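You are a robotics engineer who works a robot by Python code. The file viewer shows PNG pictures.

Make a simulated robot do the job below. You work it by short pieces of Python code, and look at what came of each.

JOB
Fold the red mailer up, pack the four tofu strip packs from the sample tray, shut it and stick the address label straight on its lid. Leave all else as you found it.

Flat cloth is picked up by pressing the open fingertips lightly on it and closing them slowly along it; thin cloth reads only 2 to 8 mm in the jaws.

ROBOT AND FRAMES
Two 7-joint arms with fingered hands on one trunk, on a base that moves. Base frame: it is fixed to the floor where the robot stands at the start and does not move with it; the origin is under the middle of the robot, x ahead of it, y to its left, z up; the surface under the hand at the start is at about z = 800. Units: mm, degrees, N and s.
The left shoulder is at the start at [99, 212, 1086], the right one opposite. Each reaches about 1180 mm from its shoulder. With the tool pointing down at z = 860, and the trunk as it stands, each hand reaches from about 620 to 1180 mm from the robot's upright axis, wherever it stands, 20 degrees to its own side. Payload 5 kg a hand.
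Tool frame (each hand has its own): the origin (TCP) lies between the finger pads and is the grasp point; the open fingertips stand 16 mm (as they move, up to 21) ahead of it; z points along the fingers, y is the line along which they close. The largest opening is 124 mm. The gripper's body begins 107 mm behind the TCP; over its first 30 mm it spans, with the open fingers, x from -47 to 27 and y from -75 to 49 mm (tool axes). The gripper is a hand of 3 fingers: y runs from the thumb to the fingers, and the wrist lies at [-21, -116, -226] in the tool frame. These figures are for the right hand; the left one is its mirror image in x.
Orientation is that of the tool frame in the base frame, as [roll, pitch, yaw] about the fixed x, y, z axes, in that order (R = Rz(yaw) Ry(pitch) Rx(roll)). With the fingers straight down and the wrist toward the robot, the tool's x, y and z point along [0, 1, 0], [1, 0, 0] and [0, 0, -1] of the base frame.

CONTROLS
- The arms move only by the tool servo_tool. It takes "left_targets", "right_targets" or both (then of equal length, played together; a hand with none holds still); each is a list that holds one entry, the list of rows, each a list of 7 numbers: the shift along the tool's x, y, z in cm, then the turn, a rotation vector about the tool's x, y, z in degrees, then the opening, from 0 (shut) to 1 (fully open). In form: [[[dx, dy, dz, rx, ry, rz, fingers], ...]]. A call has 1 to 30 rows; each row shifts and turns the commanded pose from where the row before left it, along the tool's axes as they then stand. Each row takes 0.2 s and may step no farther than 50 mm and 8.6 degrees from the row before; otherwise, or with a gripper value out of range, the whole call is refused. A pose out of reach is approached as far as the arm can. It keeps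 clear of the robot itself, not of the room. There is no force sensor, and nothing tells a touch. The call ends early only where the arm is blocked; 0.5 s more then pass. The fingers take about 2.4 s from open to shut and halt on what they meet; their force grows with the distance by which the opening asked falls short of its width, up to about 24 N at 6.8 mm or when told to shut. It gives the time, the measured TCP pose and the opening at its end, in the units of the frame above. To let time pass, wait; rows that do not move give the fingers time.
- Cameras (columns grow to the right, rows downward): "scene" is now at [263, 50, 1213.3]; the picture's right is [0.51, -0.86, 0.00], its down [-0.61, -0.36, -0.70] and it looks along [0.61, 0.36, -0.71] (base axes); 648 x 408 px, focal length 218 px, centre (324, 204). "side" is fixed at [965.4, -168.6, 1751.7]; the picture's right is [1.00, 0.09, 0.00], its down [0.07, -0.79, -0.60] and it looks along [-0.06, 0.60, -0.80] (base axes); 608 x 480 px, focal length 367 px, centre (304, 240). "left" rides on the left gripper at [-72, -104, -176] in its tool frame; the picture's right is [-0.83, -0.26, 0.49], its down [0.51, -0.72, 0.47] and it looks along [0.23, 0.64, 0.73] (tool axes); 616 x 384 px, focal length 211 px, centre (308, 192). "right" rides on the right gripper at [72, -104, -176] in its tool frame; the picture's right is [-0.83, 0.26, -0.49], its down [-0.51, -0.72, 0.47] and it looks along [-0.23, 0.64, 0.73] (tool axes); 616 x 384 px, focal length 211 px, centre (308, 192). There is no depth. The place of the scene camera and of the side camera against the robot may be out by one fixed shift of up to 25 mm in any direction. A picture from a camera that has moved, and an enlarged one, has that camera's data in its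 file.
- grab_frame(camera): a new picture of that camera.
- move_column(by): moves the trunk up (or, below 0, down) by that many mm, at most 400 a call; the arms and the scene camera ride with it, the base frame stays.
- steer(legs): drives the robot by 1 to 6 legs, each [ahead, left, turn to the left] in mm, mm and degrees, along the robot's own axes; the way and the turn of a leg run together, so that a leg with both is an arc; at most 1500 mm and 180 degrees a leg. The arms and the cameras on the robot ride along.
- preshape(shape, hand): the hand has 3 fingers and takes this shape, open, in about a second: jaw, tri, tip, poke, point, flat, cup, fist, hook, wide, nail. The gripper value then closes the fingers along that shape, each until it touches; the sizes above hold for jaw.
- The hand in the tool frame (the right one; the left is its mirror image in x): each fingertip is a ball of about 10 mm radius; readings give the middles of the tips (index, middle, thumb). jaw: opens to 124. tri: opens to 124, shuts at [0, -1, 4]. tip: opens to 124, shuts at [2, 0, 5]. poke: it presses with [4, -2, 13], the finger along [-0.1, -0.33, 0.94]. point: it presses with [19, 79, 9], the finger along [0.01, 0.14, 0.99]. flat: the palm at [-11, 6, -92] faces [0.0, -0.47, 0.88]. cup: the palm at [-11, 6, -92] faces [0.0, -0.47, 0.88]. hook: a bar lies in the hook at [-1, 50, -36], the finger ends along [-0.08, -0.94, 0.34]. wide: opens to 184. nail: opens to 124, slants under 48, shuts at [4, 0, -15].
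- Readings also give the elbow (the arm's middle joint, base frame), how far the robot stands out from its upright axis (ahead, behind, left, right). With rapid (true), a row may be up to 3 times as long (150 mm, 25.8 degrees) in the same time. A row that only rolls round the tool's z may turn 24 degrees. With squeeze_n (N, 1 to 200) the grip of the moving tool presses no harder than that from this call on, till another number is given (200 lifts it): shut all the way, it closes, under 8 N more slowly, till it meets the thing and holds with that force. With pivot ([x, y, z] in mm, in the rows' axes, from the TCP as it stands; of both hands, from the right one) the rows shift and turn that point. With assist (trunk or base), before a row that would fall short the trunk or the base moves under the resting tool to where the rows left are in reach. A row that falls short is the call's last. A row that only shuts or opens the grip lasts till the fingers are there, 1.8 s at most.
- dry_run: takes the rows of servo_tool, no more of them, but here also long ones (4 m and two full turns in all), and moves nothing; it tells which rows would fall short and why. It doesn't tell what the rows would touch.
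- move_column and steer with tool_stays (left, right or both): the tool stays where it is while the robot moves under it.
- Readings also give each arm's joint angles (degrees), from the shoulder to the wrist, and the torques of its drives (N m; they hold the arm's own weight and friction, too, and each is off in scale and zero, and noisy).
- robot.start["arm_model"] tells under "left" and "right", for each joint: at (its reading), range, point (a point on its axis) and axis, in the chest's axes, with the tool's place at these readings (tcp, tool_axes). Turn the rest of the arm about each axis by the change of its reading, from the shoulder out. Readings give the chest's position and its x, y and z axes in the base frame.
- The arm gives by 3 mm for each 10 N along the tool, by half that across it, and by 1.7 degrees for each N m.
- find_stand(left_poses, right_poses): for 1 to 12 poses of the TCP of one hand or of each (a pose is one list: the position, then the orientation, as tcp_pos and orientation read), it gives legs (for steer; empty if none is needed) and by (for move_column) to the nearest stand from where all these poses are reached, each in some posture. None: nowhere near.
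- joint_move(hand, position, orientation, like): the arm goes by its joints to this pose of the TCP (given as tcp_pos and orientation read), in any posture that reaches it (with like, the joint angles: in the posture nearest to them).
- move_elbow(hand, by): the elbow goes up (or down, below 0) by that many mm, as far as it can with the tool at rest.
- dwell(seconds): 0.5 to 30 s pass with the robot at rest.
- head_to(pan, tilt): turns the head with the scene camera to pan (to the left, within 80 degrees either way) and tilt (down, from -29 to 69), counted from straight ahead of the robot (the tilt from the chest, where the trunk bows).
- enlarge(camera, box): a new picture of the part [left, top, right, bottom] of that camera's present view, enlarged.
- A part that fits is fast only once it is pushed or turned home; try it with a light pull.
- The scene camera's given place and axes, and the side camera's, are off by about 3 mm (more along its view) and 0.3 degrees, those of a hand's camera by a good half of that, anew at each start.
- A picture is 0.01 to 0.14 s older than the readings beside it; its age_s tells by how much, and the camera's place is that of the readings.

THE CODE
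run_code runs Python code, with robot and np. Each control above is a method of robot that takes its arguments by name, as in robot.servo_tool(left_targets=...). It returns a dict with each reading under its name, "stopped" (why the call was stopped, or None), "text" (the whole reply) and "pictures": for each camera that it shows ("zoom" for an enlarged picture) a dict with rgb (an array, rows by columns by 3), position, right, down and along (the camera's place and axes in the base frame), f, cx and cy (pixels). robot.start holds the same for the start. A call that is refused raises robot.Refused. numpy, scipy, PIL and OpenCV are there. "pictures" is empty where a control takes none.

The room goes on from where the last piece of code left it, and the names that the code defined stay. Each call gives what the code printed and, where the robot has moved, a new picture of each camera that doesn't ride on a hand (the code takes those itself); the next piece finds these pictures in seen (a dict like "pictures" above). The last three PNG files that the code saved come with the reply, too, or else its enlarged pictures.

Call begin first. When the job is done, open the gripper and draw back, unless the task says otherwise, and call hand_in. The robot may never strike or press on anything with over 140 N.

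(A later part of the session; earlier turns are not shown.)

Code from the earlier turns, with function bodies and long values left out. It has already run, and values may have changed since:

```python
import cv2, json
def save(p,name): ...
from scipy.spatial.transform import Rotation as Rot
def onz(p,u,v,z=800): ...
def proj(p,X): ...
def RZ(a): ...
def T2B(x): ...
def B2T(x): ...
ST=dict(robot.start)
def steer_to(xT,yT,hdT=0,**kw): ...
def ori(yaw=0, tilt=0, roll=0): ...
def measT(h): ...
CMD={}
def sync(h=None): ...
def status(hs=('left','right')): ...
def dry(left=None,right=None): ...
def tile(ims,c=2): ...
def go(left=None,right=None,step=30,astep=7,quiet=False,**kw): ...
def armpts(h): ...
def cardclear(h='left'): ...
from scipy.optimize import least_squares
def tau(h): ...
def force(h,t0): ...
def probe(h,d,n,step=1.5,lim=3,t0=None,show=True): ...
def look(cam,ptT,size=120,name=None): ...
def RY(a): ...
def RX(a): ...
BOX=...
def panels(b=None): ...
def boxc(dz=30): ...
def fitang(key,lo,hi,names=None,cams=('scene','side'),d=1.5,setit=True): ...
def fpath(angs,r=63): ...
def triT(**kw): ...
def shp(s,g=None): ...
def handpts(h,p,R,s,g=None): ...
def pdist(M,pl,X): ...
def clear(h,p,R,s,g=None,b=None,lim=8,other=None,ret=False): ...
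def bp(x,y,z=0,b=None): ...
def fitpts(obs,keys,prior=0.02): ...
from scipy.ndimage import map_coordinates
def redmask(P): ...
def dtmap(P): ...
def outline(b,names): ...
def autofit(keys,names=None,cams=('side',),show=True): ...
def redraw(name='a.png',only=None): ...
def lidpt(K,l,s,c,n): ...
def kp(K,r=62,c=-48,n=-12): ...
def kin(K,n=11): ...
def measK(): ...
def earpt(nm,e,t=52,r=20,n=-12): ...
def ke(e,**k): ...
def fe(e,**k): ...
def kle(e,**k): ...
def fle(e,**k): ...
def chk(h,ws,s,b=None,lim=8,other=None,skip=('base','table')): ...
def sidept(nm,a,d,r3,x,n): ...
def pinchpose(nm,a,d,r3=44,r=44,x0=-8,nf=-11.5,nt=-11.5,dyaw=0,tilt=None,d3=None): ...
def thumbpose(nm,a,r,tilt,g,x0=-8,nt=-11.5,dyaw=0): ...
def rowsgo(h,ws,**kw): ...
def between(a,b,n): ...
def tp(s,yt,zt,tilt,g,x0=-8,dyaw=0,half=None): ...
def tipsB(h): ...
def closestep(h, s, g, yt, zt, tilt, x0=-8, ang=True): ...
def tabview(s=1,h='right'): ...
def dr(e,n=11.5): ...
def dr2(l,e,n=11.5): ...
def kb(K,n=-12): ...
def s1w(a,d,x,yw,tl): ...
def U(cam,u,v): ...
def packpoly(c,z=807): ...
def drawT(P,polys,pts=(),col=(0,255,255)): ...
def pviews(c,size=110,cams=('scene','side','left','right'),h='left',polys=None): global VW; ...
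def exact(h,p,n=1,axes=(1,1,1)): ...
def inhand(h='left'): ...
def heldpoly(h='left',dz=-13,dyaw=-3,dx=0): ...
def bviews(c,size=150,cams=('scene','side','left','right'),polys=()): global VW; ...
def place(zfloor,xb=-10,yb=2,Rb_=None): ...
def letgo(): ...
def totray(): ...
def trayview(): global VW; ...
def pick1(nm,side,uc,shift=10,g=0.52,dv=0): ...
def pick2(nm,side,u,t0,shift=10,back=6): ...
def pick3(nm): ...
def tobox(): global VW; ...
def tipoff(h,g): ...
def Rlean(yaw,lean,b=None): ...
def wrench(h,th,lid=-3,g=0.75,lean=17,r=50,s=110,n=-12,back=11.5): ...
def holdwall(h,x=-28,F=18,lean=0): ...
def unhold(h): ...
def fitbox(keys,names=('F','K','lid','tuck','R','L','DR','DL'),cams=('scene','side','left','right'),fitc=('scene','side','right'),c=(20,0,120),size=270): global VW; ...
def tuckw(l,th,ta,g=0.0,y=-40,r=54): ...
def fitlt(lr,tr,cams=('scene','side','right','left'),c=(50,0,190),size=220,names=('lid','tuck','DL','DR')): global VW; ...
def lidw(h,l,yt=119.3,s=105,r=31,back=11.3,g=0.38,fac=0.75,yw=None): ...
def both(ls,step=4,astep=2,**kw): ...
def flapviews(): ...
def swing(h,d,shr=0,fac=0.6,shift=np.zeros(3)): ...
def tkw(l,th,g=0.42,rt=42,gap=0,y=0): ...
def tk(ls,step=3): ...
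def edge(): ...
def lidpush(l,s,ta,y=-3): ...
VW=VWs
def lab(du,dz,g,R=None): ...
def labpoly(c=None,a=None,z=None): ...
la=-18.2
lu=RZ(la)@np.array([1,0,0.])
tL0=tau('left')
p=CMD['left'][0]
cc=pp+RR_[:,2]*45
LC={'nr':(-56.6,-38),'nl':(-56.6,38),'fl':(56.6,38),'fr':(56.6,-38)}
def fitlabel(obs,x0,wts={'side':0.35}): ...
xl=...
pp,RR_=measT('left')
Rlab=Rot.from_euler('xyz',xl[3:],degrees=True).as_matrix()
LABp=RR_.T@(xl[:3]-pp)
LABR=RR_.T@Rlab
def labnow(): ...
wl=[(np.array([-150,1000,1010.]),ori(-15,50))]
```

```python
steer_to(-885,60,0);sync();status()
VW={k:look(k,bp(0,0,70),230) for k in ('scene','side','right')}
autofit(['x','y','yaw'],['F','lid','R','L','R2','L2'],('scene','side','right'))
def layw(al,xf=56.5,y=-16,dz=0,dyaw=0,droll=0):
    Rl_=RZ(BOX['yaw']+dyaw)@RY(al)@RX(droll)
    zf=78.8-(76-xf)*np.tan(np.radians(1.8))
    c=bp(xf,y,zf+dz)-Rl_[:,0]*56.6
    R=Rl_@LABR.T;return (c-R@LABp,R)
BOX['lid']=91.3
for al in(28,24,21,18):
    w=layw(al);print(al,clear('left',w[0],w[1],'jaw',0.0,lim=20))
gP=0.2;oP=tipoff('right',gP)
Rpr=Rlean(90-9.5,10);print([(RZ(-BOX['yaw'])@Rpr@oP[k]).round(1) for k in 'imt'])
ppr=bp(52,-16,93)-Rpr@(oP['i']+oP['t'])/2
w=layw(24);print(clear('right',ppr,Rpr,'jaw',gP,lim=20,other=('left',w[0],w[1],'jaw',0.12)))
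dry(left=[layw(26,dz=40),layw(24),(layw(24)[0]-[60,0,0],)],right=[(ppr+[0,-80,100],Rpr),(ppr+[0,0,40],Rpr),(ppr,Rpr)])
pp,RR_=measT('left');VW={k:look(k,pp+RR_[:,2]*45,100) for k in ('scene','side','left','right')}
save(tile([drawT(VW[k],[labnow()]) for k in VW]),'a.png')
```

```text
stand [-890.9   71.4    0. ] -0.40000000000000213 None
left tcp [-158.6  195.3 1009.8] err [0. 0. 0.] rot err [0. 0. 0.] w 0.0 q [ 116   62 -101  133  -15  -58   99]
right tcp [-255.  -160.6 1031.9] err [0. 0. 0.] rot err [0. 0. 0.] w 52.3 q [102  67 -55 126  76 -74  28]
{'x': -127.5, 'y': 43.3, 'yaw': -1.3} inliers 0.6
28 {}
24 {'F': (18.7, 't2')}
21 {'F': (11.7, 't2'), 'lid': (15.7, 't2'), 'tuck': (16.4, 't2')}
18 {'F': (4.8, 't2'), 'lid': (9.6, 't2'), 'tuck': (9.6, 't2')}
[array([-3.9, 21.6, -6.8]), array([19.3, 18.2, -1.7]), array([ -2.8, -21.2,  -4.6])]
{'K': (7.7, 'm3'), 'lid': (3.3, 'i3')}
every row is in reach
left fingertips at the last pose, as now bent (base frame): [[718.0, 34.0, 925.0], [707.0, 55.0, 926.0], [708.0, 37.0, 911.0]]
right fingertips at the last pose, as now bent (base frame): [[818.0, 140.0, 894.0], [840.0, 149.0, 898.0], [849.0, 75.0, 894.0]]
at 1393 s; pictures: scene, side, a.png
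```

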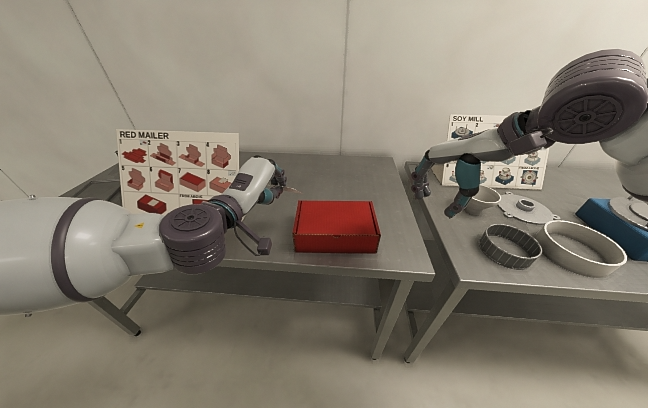

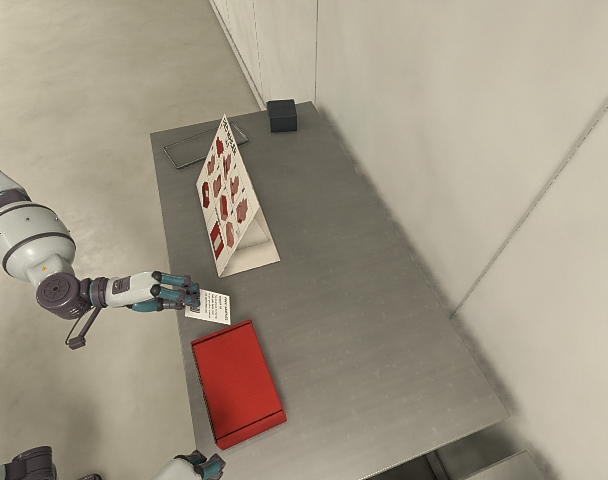

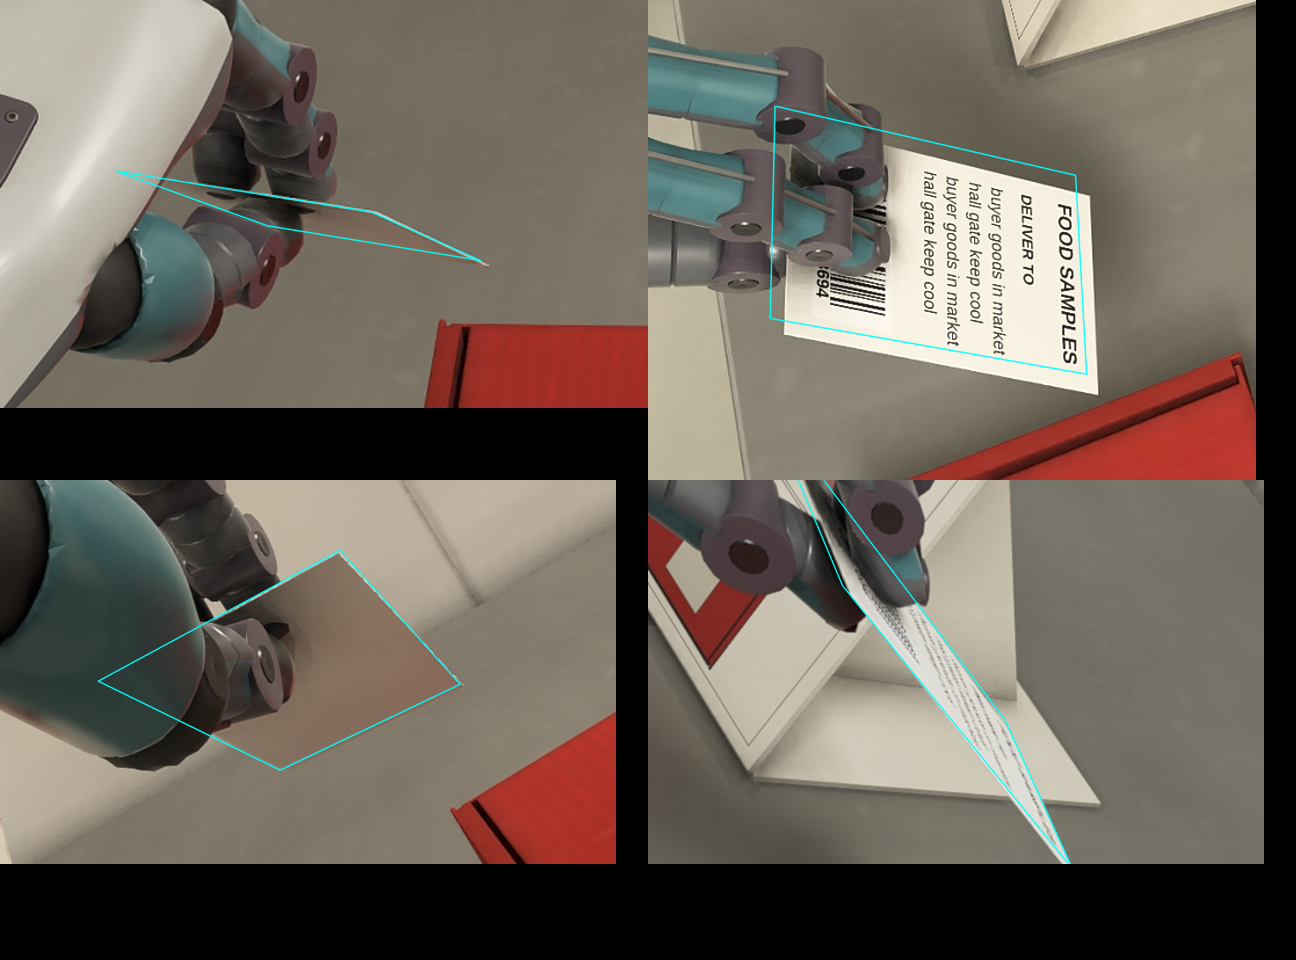

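```python
go(left=[layw(28,dz=45),layw(22,dz=12)],step=12,astep=4)
w=layw(22,dz=5);go(left=[w],step=4,quiet=True);exact('left',w[0],2);OFL=CMD['left'][0]-w[0]
print(armpts('left')[3:6])
VW={k:look(k,bp(5,-16,90),130) for k in ('scene','side','left','right')}
def lidpoly(): return [bp(x,y,78.8-(76-x)*0.03) for x,y in[(-74,-109.5),(-74,109.5),(75,109.5),(75,-109.5)]]
save(tile([drawT(VW[k],[labnow(),lidpoly()]) for k in VW]),'a.png')
Z=look('side',bp(0,0,85),175);save(Z['rgb'],'b.png')
```

```text
left tcp [-161.7   27.4  930.2] err [-1.8 -0.3 -0.1] rot err [ 0.2 -0.2  0.1] w 0.0 q [ 101   30 -106  118  -44  -96  102]
exact left [0.4 1.6 0.8]
[[-405.8  486.3 1010.1]
 [-385.6  350.6  961.1]
 [-409.6   59.   893.2]]
at 1400 s; pictures: scene, side, a.png, b.png
```

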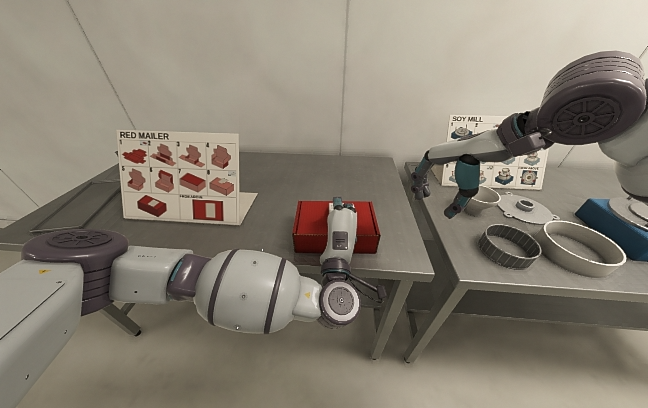

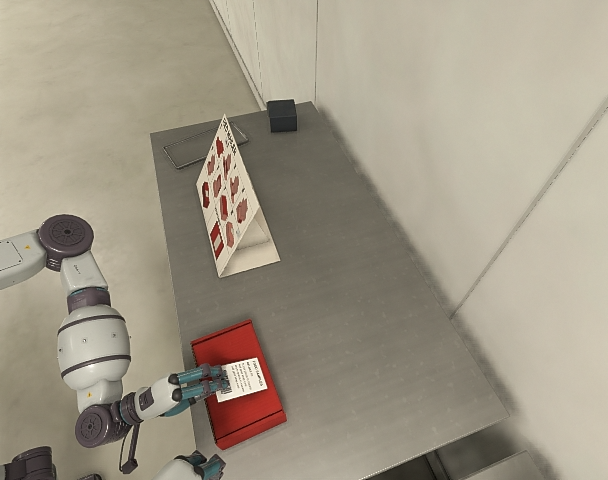

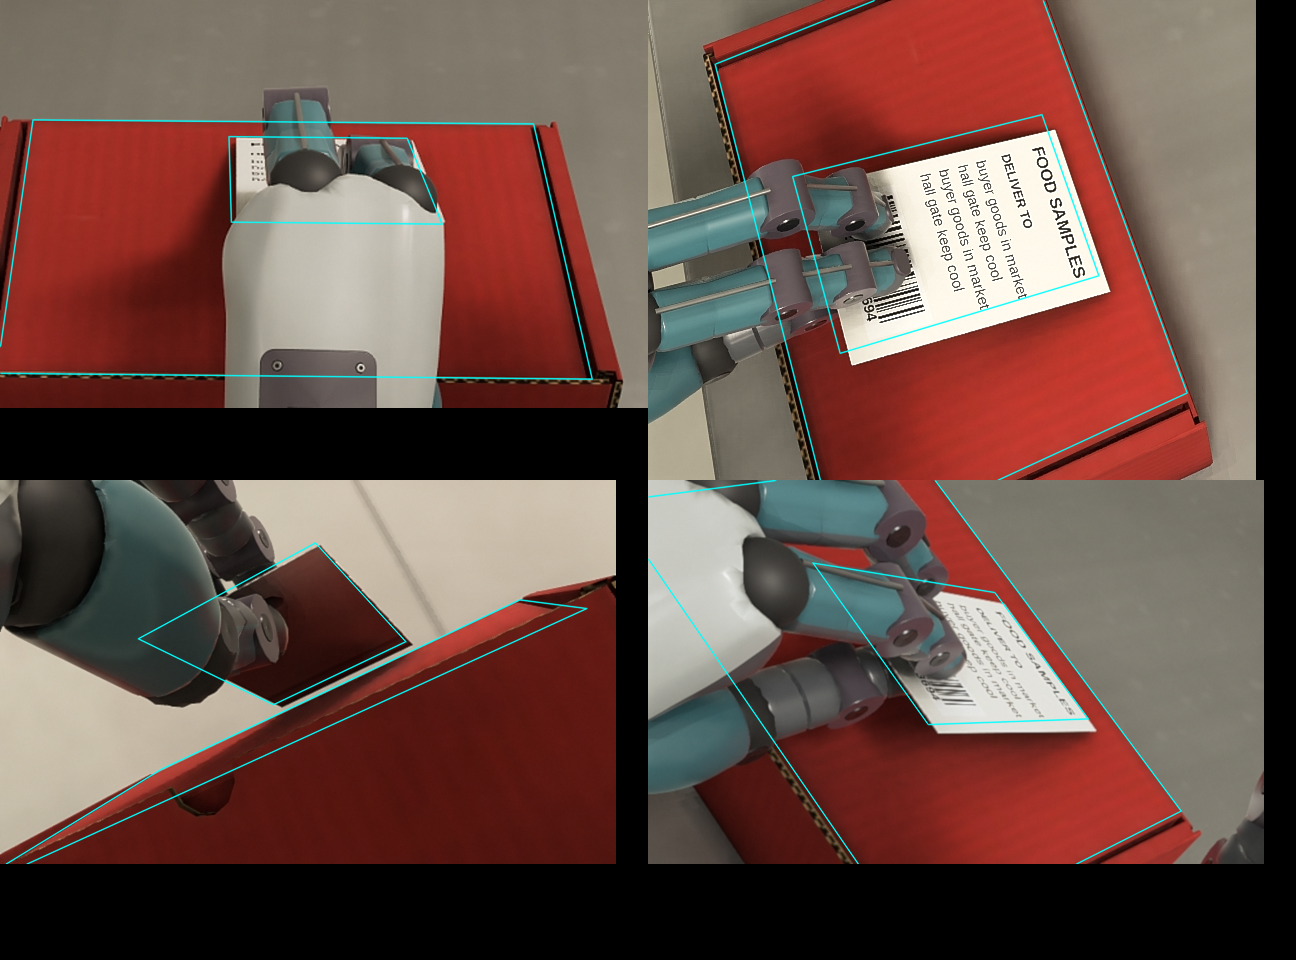

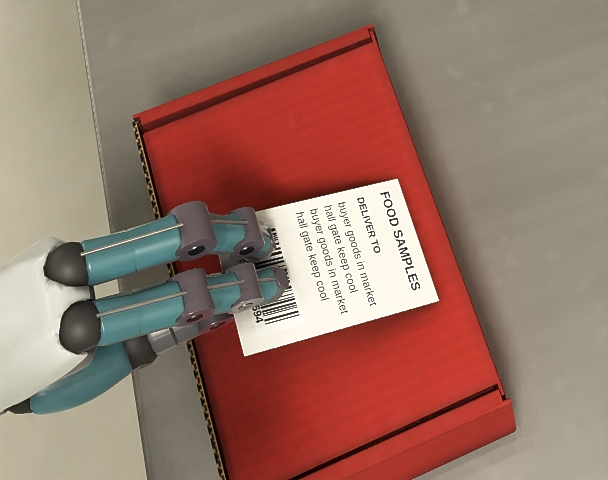

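```python
def inbox(X): return (np.linalg.inv(panels()['base'][0])@np.r_[X,1])[:3]
def bz(P,uv,z): return inbox(B2T(onz(P,*uv,z=801+z)))
def edgeline(P,a,b,z,w=5):
    # sub-pixel edge between two picture points, returned as box-frame points on height z
    g=P['rgb'].astype(float);a=np.array(a,float);b=np.array(b,float);d=(b-a)/np.linalg.norm(b-a);n=np.array([-d[1],d[0]]);out=[]
    ts=np.arange(-w,w+.01,0.25)
    for f in np.linspace(0.08,0.92,40):
        c=a+f*(b-a);q=c[None]+ts[:,None]*n-0.5
        v=np.stack([map_coordinates(g[...,k],[q[:,1],q[:,0]],order=1) for k in range(3)],1)
        e=np.linalg.norm(np.gradient(v,axis=0),axis=1);e=np.maximum(e-0.5*e.max(),0);t=(e*ts).sum()/e.sum()
        out.append(bz(P,c+t*n,z(f) if callable(z) else z))
    out=np.array(out);m=out.mean(0);dd=np.linalg.svd(out[:,:2]-m[:2])[2][0]
    ang=(np.degrees(np.arctan2(dd[1],dd[0]))+45)%90-45
    return round(float(ang),2),m.round(1)
print('label far',edgeline(Z,(399,179),(439,301),82))
print('lid back',edgeline(Z,(374,42),(500,385),79))
print('label right',edgeline(Z,(439,301),(243,356),lambda f:82+f*42))
print('lid right',edgeline(Z,(498,386),(300,470),lambda f:79-3.5*f,3))
print('lid left',edgeline(Z,(372,37),(143,132),lambda f:79-4.5*f,3))
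VWh=VW
xl=fitlabel({'left':dict(nr=(320,546),fr=(413,645),fl=(281,707)),'right':dict(nr=(937,732),fr=(1096,731),fl=(1004,603)),'side':dict(nr=(852,365),fr=(1110,292),fl=(1055,130))},np.r_[bp(5,-16,103),0,22,BOX['yaw']],wts={'side':0.5})
Rlab=Rot.from_euler('xyz',xl[3:],degrees=True).as_matrix();print([inbox(xl[:3]+Rlab@np.array([*LC[k],0])) for k in LC],BOX['yaw'])
```

```text
label far (-0.74, array([ 59.8, -23. ,  82. ]))
lid back (-0.12, array([ 75.9, -10. ,  79. ]))
label right (-1.02, array([  5.2, -58.7, 103. ]))
lid right (-0.1, array([  17.2, -112.5,   77.2]))
lid left (2.61, array([ -0.3, 108.2,  76.8]))
label [-120.7   25.6  904.     0.    22.5   -2.2] res [ 1.7 -0.3  1.8 -0.7  1.8 -0.4 -0.4 -0.5 -1.1 -1.1 -0.6 -0.3 -0.7 -1.5 -0.7 -1.5 -0.6 -1.7]
[array([-45.7, -54.6, 124.6]), array([-44.4,  21.4, 124.7]), array([60.1, 19.6, 81.3]), array([ 58.9, -56.4,  81.2])] -1.3
at 1400 s; pictures: none, as the robot has not moved
```

```python
pp,RR_=measT('left');LABp=RR_.T@(xl[:3]-pp);LABR=RR_.T@Rlab
w=layw(22,dz=3,y=-17);go(left=[(w[0]+OFL,w[1])],step=3,quiet=True);exact('left',w[0]);OFL=CMD['left'][0]-w[0]
Z=look('side',bp(0,0,85),175)
def fe():
    L=labnow();return proj(Z,T2B(L[2]+[0,0,0])),proj(Z,T2B(L[3]))
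save(Z['rgb'],'b.png')
w=layw(22,dz=-1,y=-17);go(left=[(w[0]+OFL,w[1])],step=2);print([inbox(X) for X in labnow()])
Rpr=Rlean(90-8,10,None);Rpr=Rpr@Rot.from_euler('x',0,degrees=True).as_matrix()
for ta in(0,2,3,4):
    Rt=RZ(BOX['yaw'])@RY(-10)@ori(90-8.5,ta);print(ta,[(RZ(-BOX['yaw'])@Rt@oP[k]).round(1) for k in 'imt'])
Rpr=RZ(BOX['yaw'])@RY(-10)@ori(90-8.5,2)
ppr=bp(50.5,-17,93)-Rpr@(oP['i']+oP['t'])/2
wr=[(ppr+[0,-110,110],Rpr,gP),(ppr+[5,0,50],Rpr,gP),(ppr+[0,0,12],Rpr,gP)]
chk('right',wr,'jaw',other=('left',*measT('left'),'jaw',0.0))
go(right=wr,step=20,squeeze_n=200);exact('right',ppr+[0,0,10])
print(tipsB('right'))
pviews(bp(25,-17,95),100,h='right',polys=[labnow()])
```

```text
exact left [-1.   0.8 -1.3]
left tcp [-163.3   29.7  917.1] err [ 0.4 -0.4 -3. ] rot err [ 0.  -0.3 -0.2] w 0.0 q [ 100   29 -106  118  -46  -98  103]
[array([-49. , -54.6, 117.4]), array([-48.8,  21.4, 117.5]), array([56.4, 21.2, 75.6]), array([ 56.2, -54.8,  75.5])]
0 [array([-4.3, 21.5, -6.8]), array([19. , 18.5, -1.7]), array([ -2.4, -21.3,  -4.5])]
2 [array([-4.3, 21.7, -6.1]), array([18.9, 18.6, -1. ]), array([ -2.3, -21.1,  -5.2])]
3 [array([-4.4, 21.8, -5.8]), array([18.9, 18.7, -0.6]), array([ -2.2, -21. ,  -5.6])]
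4 [array([-4.5, 21.9, -5.4]), array([18.8, 18.8, -0.3]), array([ -2.1, -20.9,  -5.9])]
chk right {}
right tcp [-73.5  23.9 910.1] err [ 0.6 -0.9 -1.6] rot err [-0.1  0.2 -0.2] w 25.3 q [ 98  35 -62  89  87 -65 -38]
exact right [0.  1.  0.5]
[[ 50.3   6.9 103.9]
 [ 72.9   3.1 108.7]
 [ 50.7 -38.4 104.4]]
at 1407 s; pictures: scene, side, b.png, a.png
```

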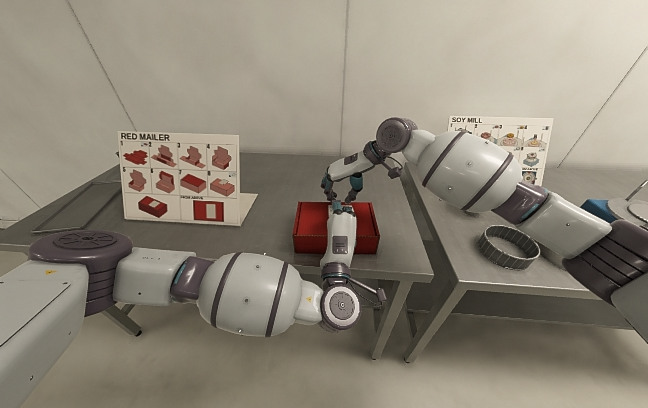

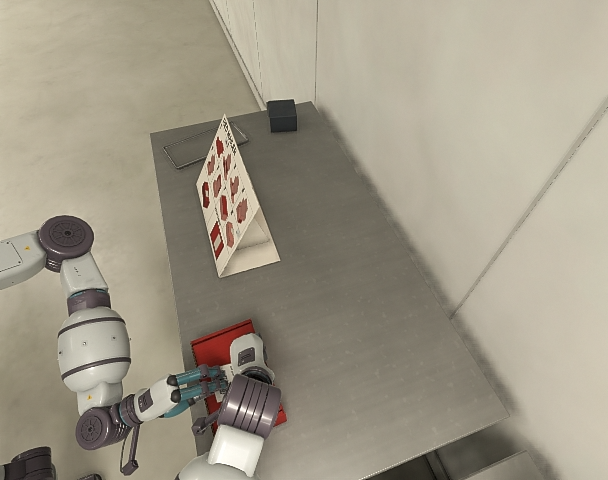

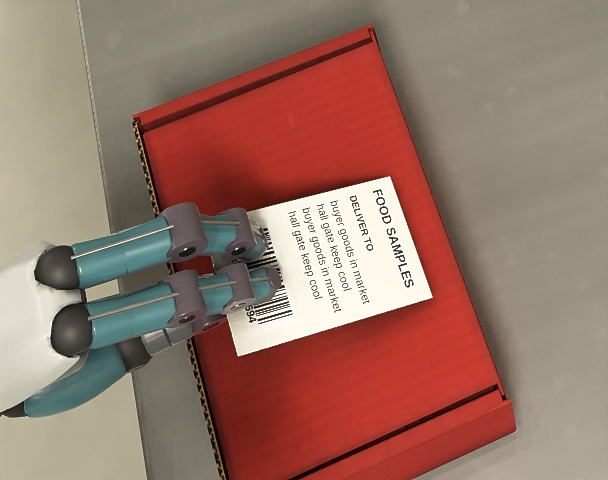

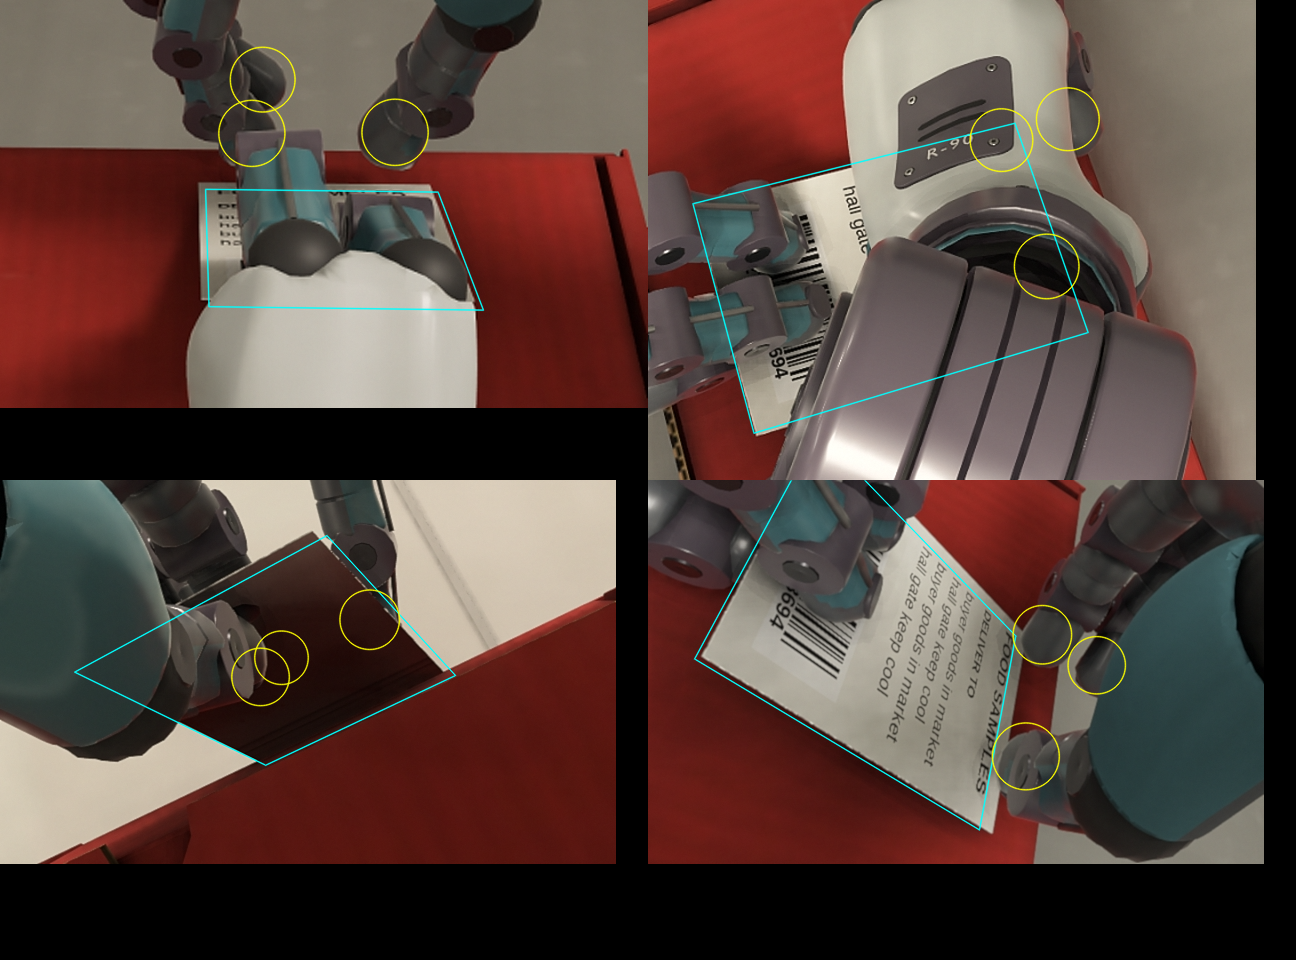

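```python
ex=RZ(BOX['yaw'])@np.array([1,0,0.])
go(right=[(CMD['right'][0]+ex*2.5-[0,0,5],)],step=3,quiet=True)
tR0=tau('right');tL0=tau('left')
probe('right',[0,0,-1],10,1.3,4.5,tR0)
print(tipsB('right'),force('left',tL0))
pviews(bp(25,-17,90),90,h='right',polys=[])
```

```text
cmd [-72.2  25.6 905. ] meas [-71.8  24.7 903.4] F [-0.4 -0.2  0.2]
cmd [-72.2  25.6 903.7] meas [-71.3  25.5 903.3] F [-0.1 -0.1  0.1]
cmd [-72.2  25.6 902.4] meas [-72.3  25.6 901.9] F [-0.7 -0.6 -0.6]
cmd [-72.2  25.6 901.1] meas [-72.3  25.7 901.7] F [ 0.1  0.1 -2.3]
cmd [-72.2  25.6 899.8] meas [-72.4  25.8 901.6] F [-0.7 -0.3 -3.4]
cmd [-72.2  25.6 898.5] meas [-71.9  26.1 901.3] F [-0.4 -0.2 -4.5]
cmd [-72.2  25.6 897.2] meas [-72.4  24.4 901.3] F [-1.1 -0.5 -6.8]
[[ 52.    5.6  94.9]
 [ 74.6   1.7  99.8]
 [ 53.4 -40.1  95.9]] [-0.6  0.3  0.8]
at 1412 s; pictures: scene, side, a.png
```

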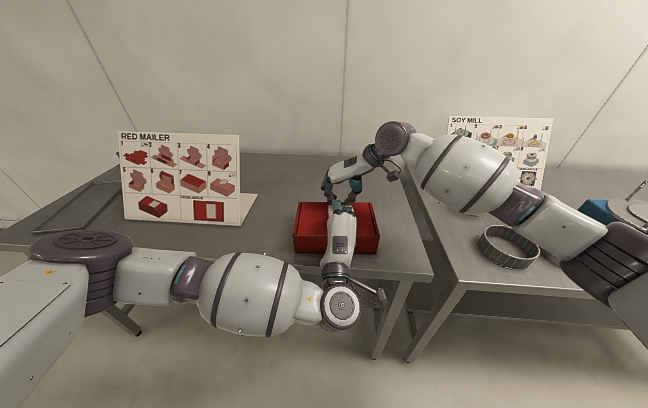

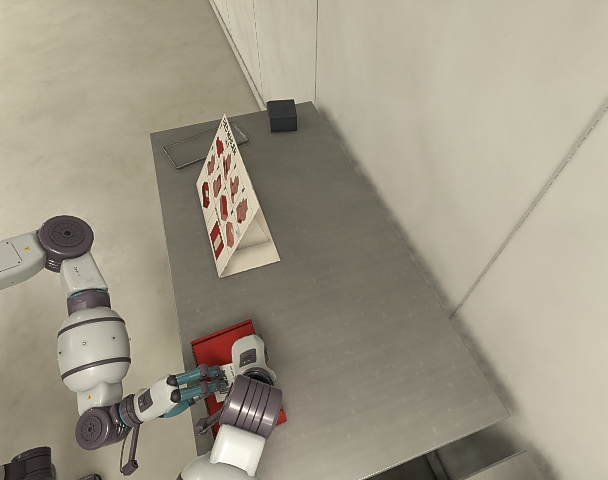

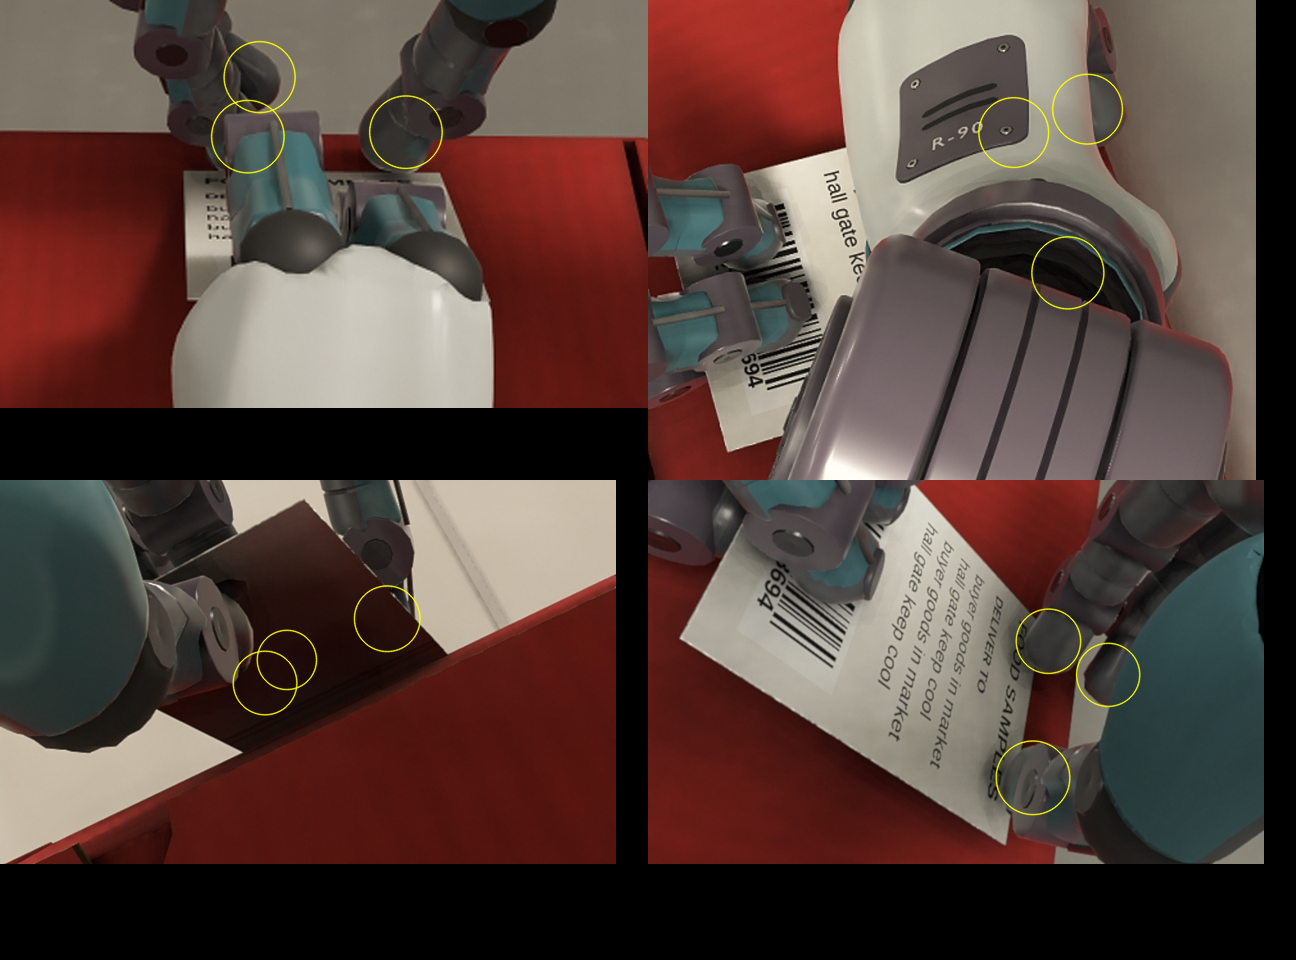

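```python
p=CMD['left'][0];R=CMD['left'][1]
wl=[(p+[0,0,3],R,0.06),(p+[0,0,4],R,0.13),(p-ex*20+[0,0,3],R,0.13),(p-ex*45+[0,0,3],R,0.13)]
chk('left',wl,'jaw')
go(left=wl[:2]+[(None,)],step=2,squeeze_n=200);print(tipsB('left'),force('right',tR0))
go(left=wl[2:3],step=2.5);print(tipsB('left')[2],force('right',tR0),tipsB('right')[:,2])
pviews(bp(5,-17,90),100,h='left',polys=[])
```

```text
chk left {}
left tcp [-165.    30.3  923.1] err [-1.3  0.2 -1. ] rot err [ 0.1 -0.3 -0.2] w 16.9 q [ 100   29 -106  117  -46  -98  103]
[[-26.3 -22.9 136.9]
 [-26.1   1.9 137.1]
 [-39.9 -14.3 101.8]] [-2.3 -1.4 -6.9]
left tcp [-184.6   29.8  921.9] err [-1.  -0.7 -1.2] rot err [ 0.  -0.2 -0.4] w 15.1 q [  98   30 -107  119  -47  -99  101]
[-59.6 -15.2 100.6] [-2.1 -1.3 -7.3] [ 95.4 100.3  95.7]
at 1416 s; pictures: scene, side, a.png
```

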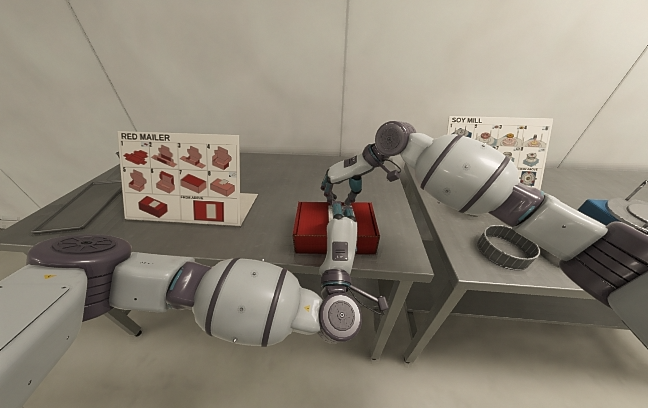

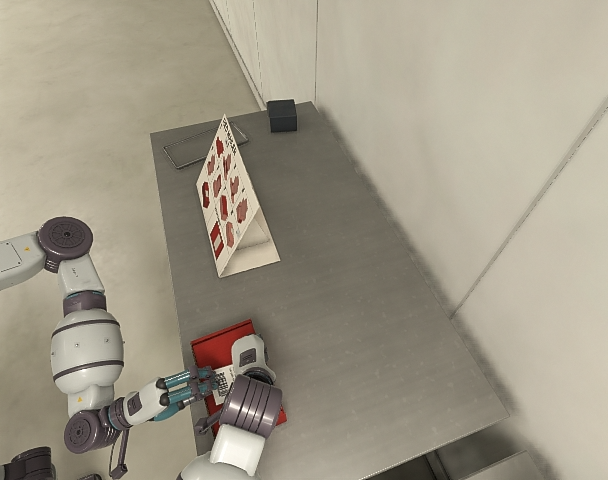

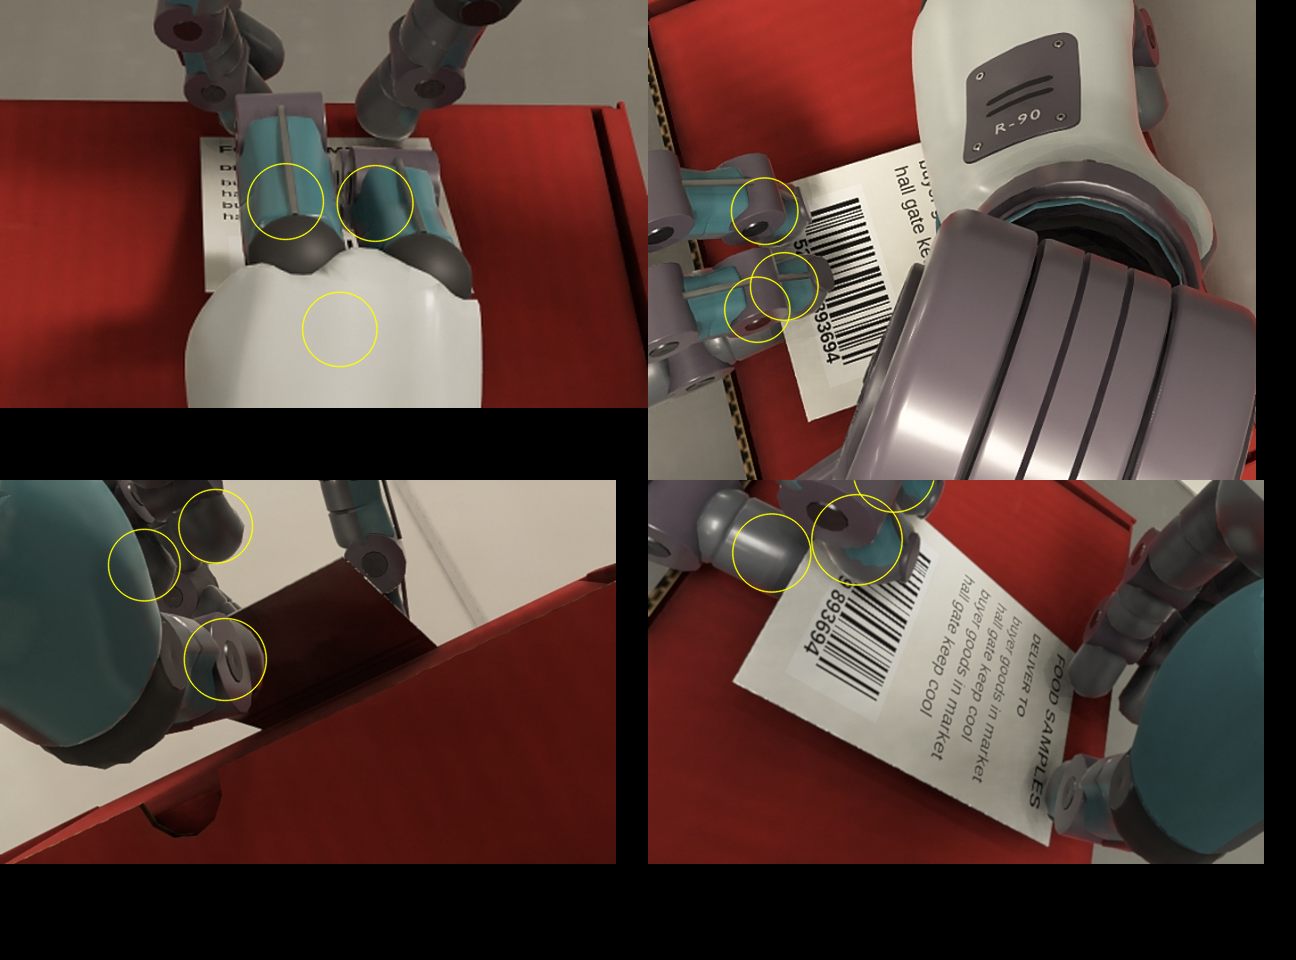

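```python
xl=fitlabel({'left':dict(nr=(347,559)),'right':dict(nr=(733,682),fr=(1049,846),nl=(920,520)),'scene':dict(fl=(200,138),fr=(432,140),nl=(205,291),nr=(479,300))},np.r_[bp(0,-16,95),0,16,BOX['yaw']])
Rlab=Rot.from_euler('xyz',xl[3:],degrees=True).as_matrix();print([inbox(xl[:3]+Rlab@np.array([*LC[k],0])) for k in LC],BOX['yaw'])
print(tipsB('right'),tipsB('left'))
a=look('right',bp(50,-17,82),40);b=look('scene',bp(50,-17,82),55)
save(tile([a['rgb'],b['rgb']]),'a.png')
```

```text
label [-117.7   26.7  889.1   -0.    16.9   -2.9] res [  3.    5.7   7.6   2.4  -1.    3.6 -11.4 -10.7   3.4  -1.1   1.6   0.2  -0.4  -3.7  -2.8  -4.1]
[array([-45. , -52.8, 104.5]), array([-42.8,  23.2, 104.5]), array([65.4, 20.1, 71.6]), array([ 63.3, -55.9,  71.6])] -1.3
[[ 52.1   5.8  95.4]
 [ 74.7   2.  100.3]
 [ 52.9 -39.4  95.7]] [[-45.9 -23.9 135.7]
 [-45.7   0.9 135.9]
 [-59.6 -15.2 100.6]]
at 1416 s; pictures: a.png
```

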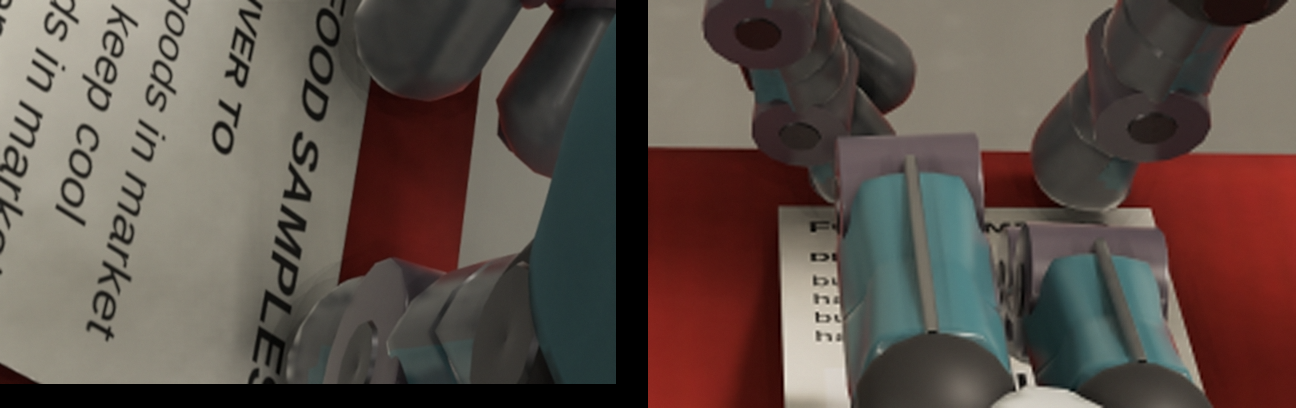

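```python
xl=fitlabel({'left':dict(nr=(347,559)),'right':dict(nr=(733,682),fr=(1049,846)),'scene':dict(fl=(200,138),fr=(432,140),nl=(205,291),nr=(479,300)),'side':dict(nr=(808,421))},np.r_[bp(0,-16,95),0,16,BOX['yaw']])
Rlab=Rot.from_euler('xyz',xl[3:],degrees=True).as_matrix();print([inbox(xl[:3]+Rlab@np.array([*LC[k],0])) for k in LC],BOX['yaw'])
print('label far',edgeline(b,(782,208),(1150,210),79.5) if False else '')
print(bz(b,(779-648,207),79.5),bz(b,(1152-648,210),79.5),'back edge',bz(b,(10,148),79.8),bz(b,(640,155),79.8))
print(bz(a,(371,90),79.5),bz(a,(341,278),79.5),'back edge',bz(a,(482,75),79.8),bz(a,(460,250),79.8))
```

```text
label [-125.9   27.4  894.2   -0.2   15.4   -1. ] res [ 1.   1.3  0.2 -0.7 -1.9 -1.7  1.2 -0.5  0.4 -1.   1.   0.5 -0.3 -1.9 -0.2 -0.9]
[array([-52.4, -54.2, 108.3]), array([-52.9,  21.8, 108.1]), array([56.2, 22.5, 78. ]), array([ 56.8, -53.5,  78.2])] -1.3
label far 
[54.2 23.5 79.5] [ 54.2 -52.   79.5] back edge [73.1 48.5 79.8] [ 72.6 -81.6  79.8]
[58.   3.8 79.5] [ 58.3 -24.4  79.5] back edge [77.1 15.2 79.8] [ 77.1 -13.2  79.8]
at 1416 s; pictures: none, as the robot has not moved
```

```python
p=CMD['left'][0]
go(left=[(p-ex*10-[0,0,2],),(p-ex*24-[0,0,1],)],step=1.5);print(tipsB('left')[2],force('right',tR0),tipsB('right')[:,2])
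go(left=[(p-ex*45+[0,25,25],)],step=10)
pviews(bp(0,-17,82),110,h='right',polys=[])
```

```text
left tcp [-207.5   33.   919.9] err [ 0.1  2.  -2.2] rot err [ 0.  -0.3 -0.2] w 15.0 q [  95   30 -105  122  -50 -100   98]
[-82.1 -12.5 100.4] [ 0.7  0.2 -3.3] [92.7 97.5 93. ]
left tcp [-228.1   57.   948. ] err [ 0.5  0.5 -0.1] rot err [ 0.  -0.2 -0.3] w 15.0 q [  93   34 -101  128  -52  -98   94]
at 1421 s; pictures: scene, side, a.png
```

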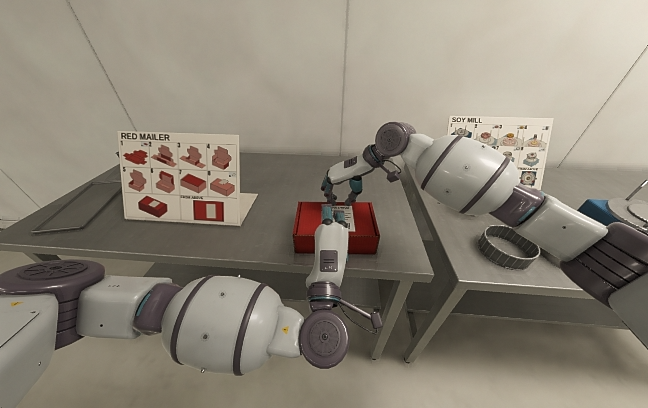

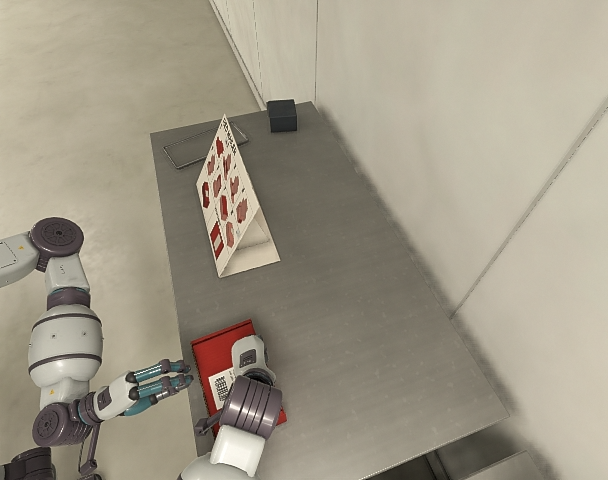

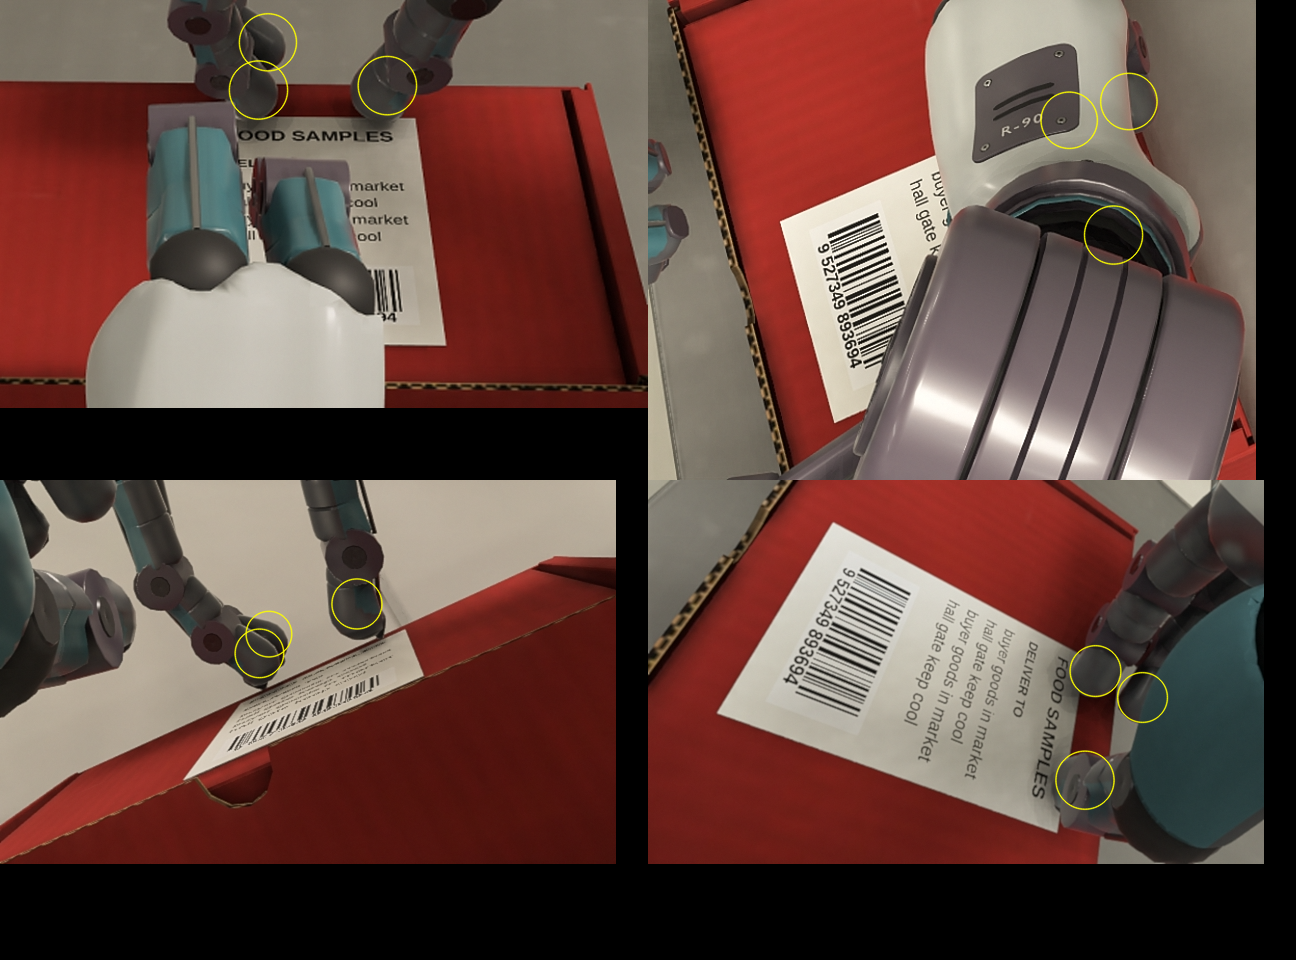

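```python
go(left=[(np.array([-215,230,1010.]),ori(-25,35),0.5)],step=25,astep=5)
p=CMD['right'][0]
go(right=[(p+[0,0,20],)],step=4,quiet=True)
go(right=[(p+[-20,-150,110],ori(70))],step=20)
Z=look('side',bp(0,0,78),175);save(Z['rgb'],'b.png')
def measlabel(Z):
    g=Z['rgb'].astype(int);m=((g[...,1]>170)&(g[...,2]>150)&(g[...,0]>200)).astype(np.uint8)
    m=cv2.morphologyEx(m,cv2.MORPH_CLOSE,np.ones((15,15),np.uint8))
    c=proj(Z,T2B(bp(0,-16,77)));n,lb=cv2.connectedComponents(m);m=(lb==lb[int(c[1]),int(c[0])]).astype(np.uint8)
    ct=max(cv2.findContours(m,0,2)[0],key=len);q=cv2.approxPolyDP(ct,8,True)[:,0]+0.5
    B4=np.array([bz(Z,u,77) for u in q]);out=[]
    for i in range(len(q)):
        j=(i+1)%len(q);za,zb=[79-(76-B4[k][0])*0.031 for k in(i,j)]
        out.append(edgeline(Z,q[i],q[j],lambda f:za+f*(zb-za),4))
    for o_ in out: print('label edge',o_)
    return q
q=measlabel(Z)
print('lid back',edgeline(Z,(374,42),(500,385),79))
print('lid right',edgeline(Z,(498,386),(300,470),lambda f:79-3.5*f,3))
```

```text
left tcp [-214.9  227.8 1008. ] err [ 0.1 -2.2 -2. ] rot err [0.2 0.1 0.1] w 58.2 q [120  72 -98 136  15 -41  78]
right tcp [ -91.2 -126.4 1008. ] err [ 1.1 -2.   0.8] rot err [ 0.2 -0.2  0.1] w 23.8 q [103  46 -57  88  96 -78 -33]
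label edge (0.15, array([-1.6, 18.7, 76.6]))
label edge (0.17, array([-57.7, -19.9,  74.9]))
label edge (-0.63, array([-18.2, -57.2,  76.1]))
label edge (-17.42, array([  8.3, -96.8,  77. ]))
label edge (-11.41, array([   0.6, -123.5,   76.7]))
label edge (-6.41, array([   8.1, -116.5,   76.9]))
label edge (17.38, array([  12.9, -121.3,   77. ]))
label edge (-19.48, array([  22.8, -103. ,   77.3]))
label edge (12.88, array([ 30.9, -70.8,  77.6]))
label edge (10.14, array([ 41.9, -58.6,  77.9]))
label edge (0.12, array([ 55.6, -20.6,  78.3]))
lid back (-0.58, array([ 75.7, -12.6,  79. ]))
lid right (-2.08, array([  17.4, -113.6,   77.2]))
at 1427 s; pictures: scene, side, b.png
```

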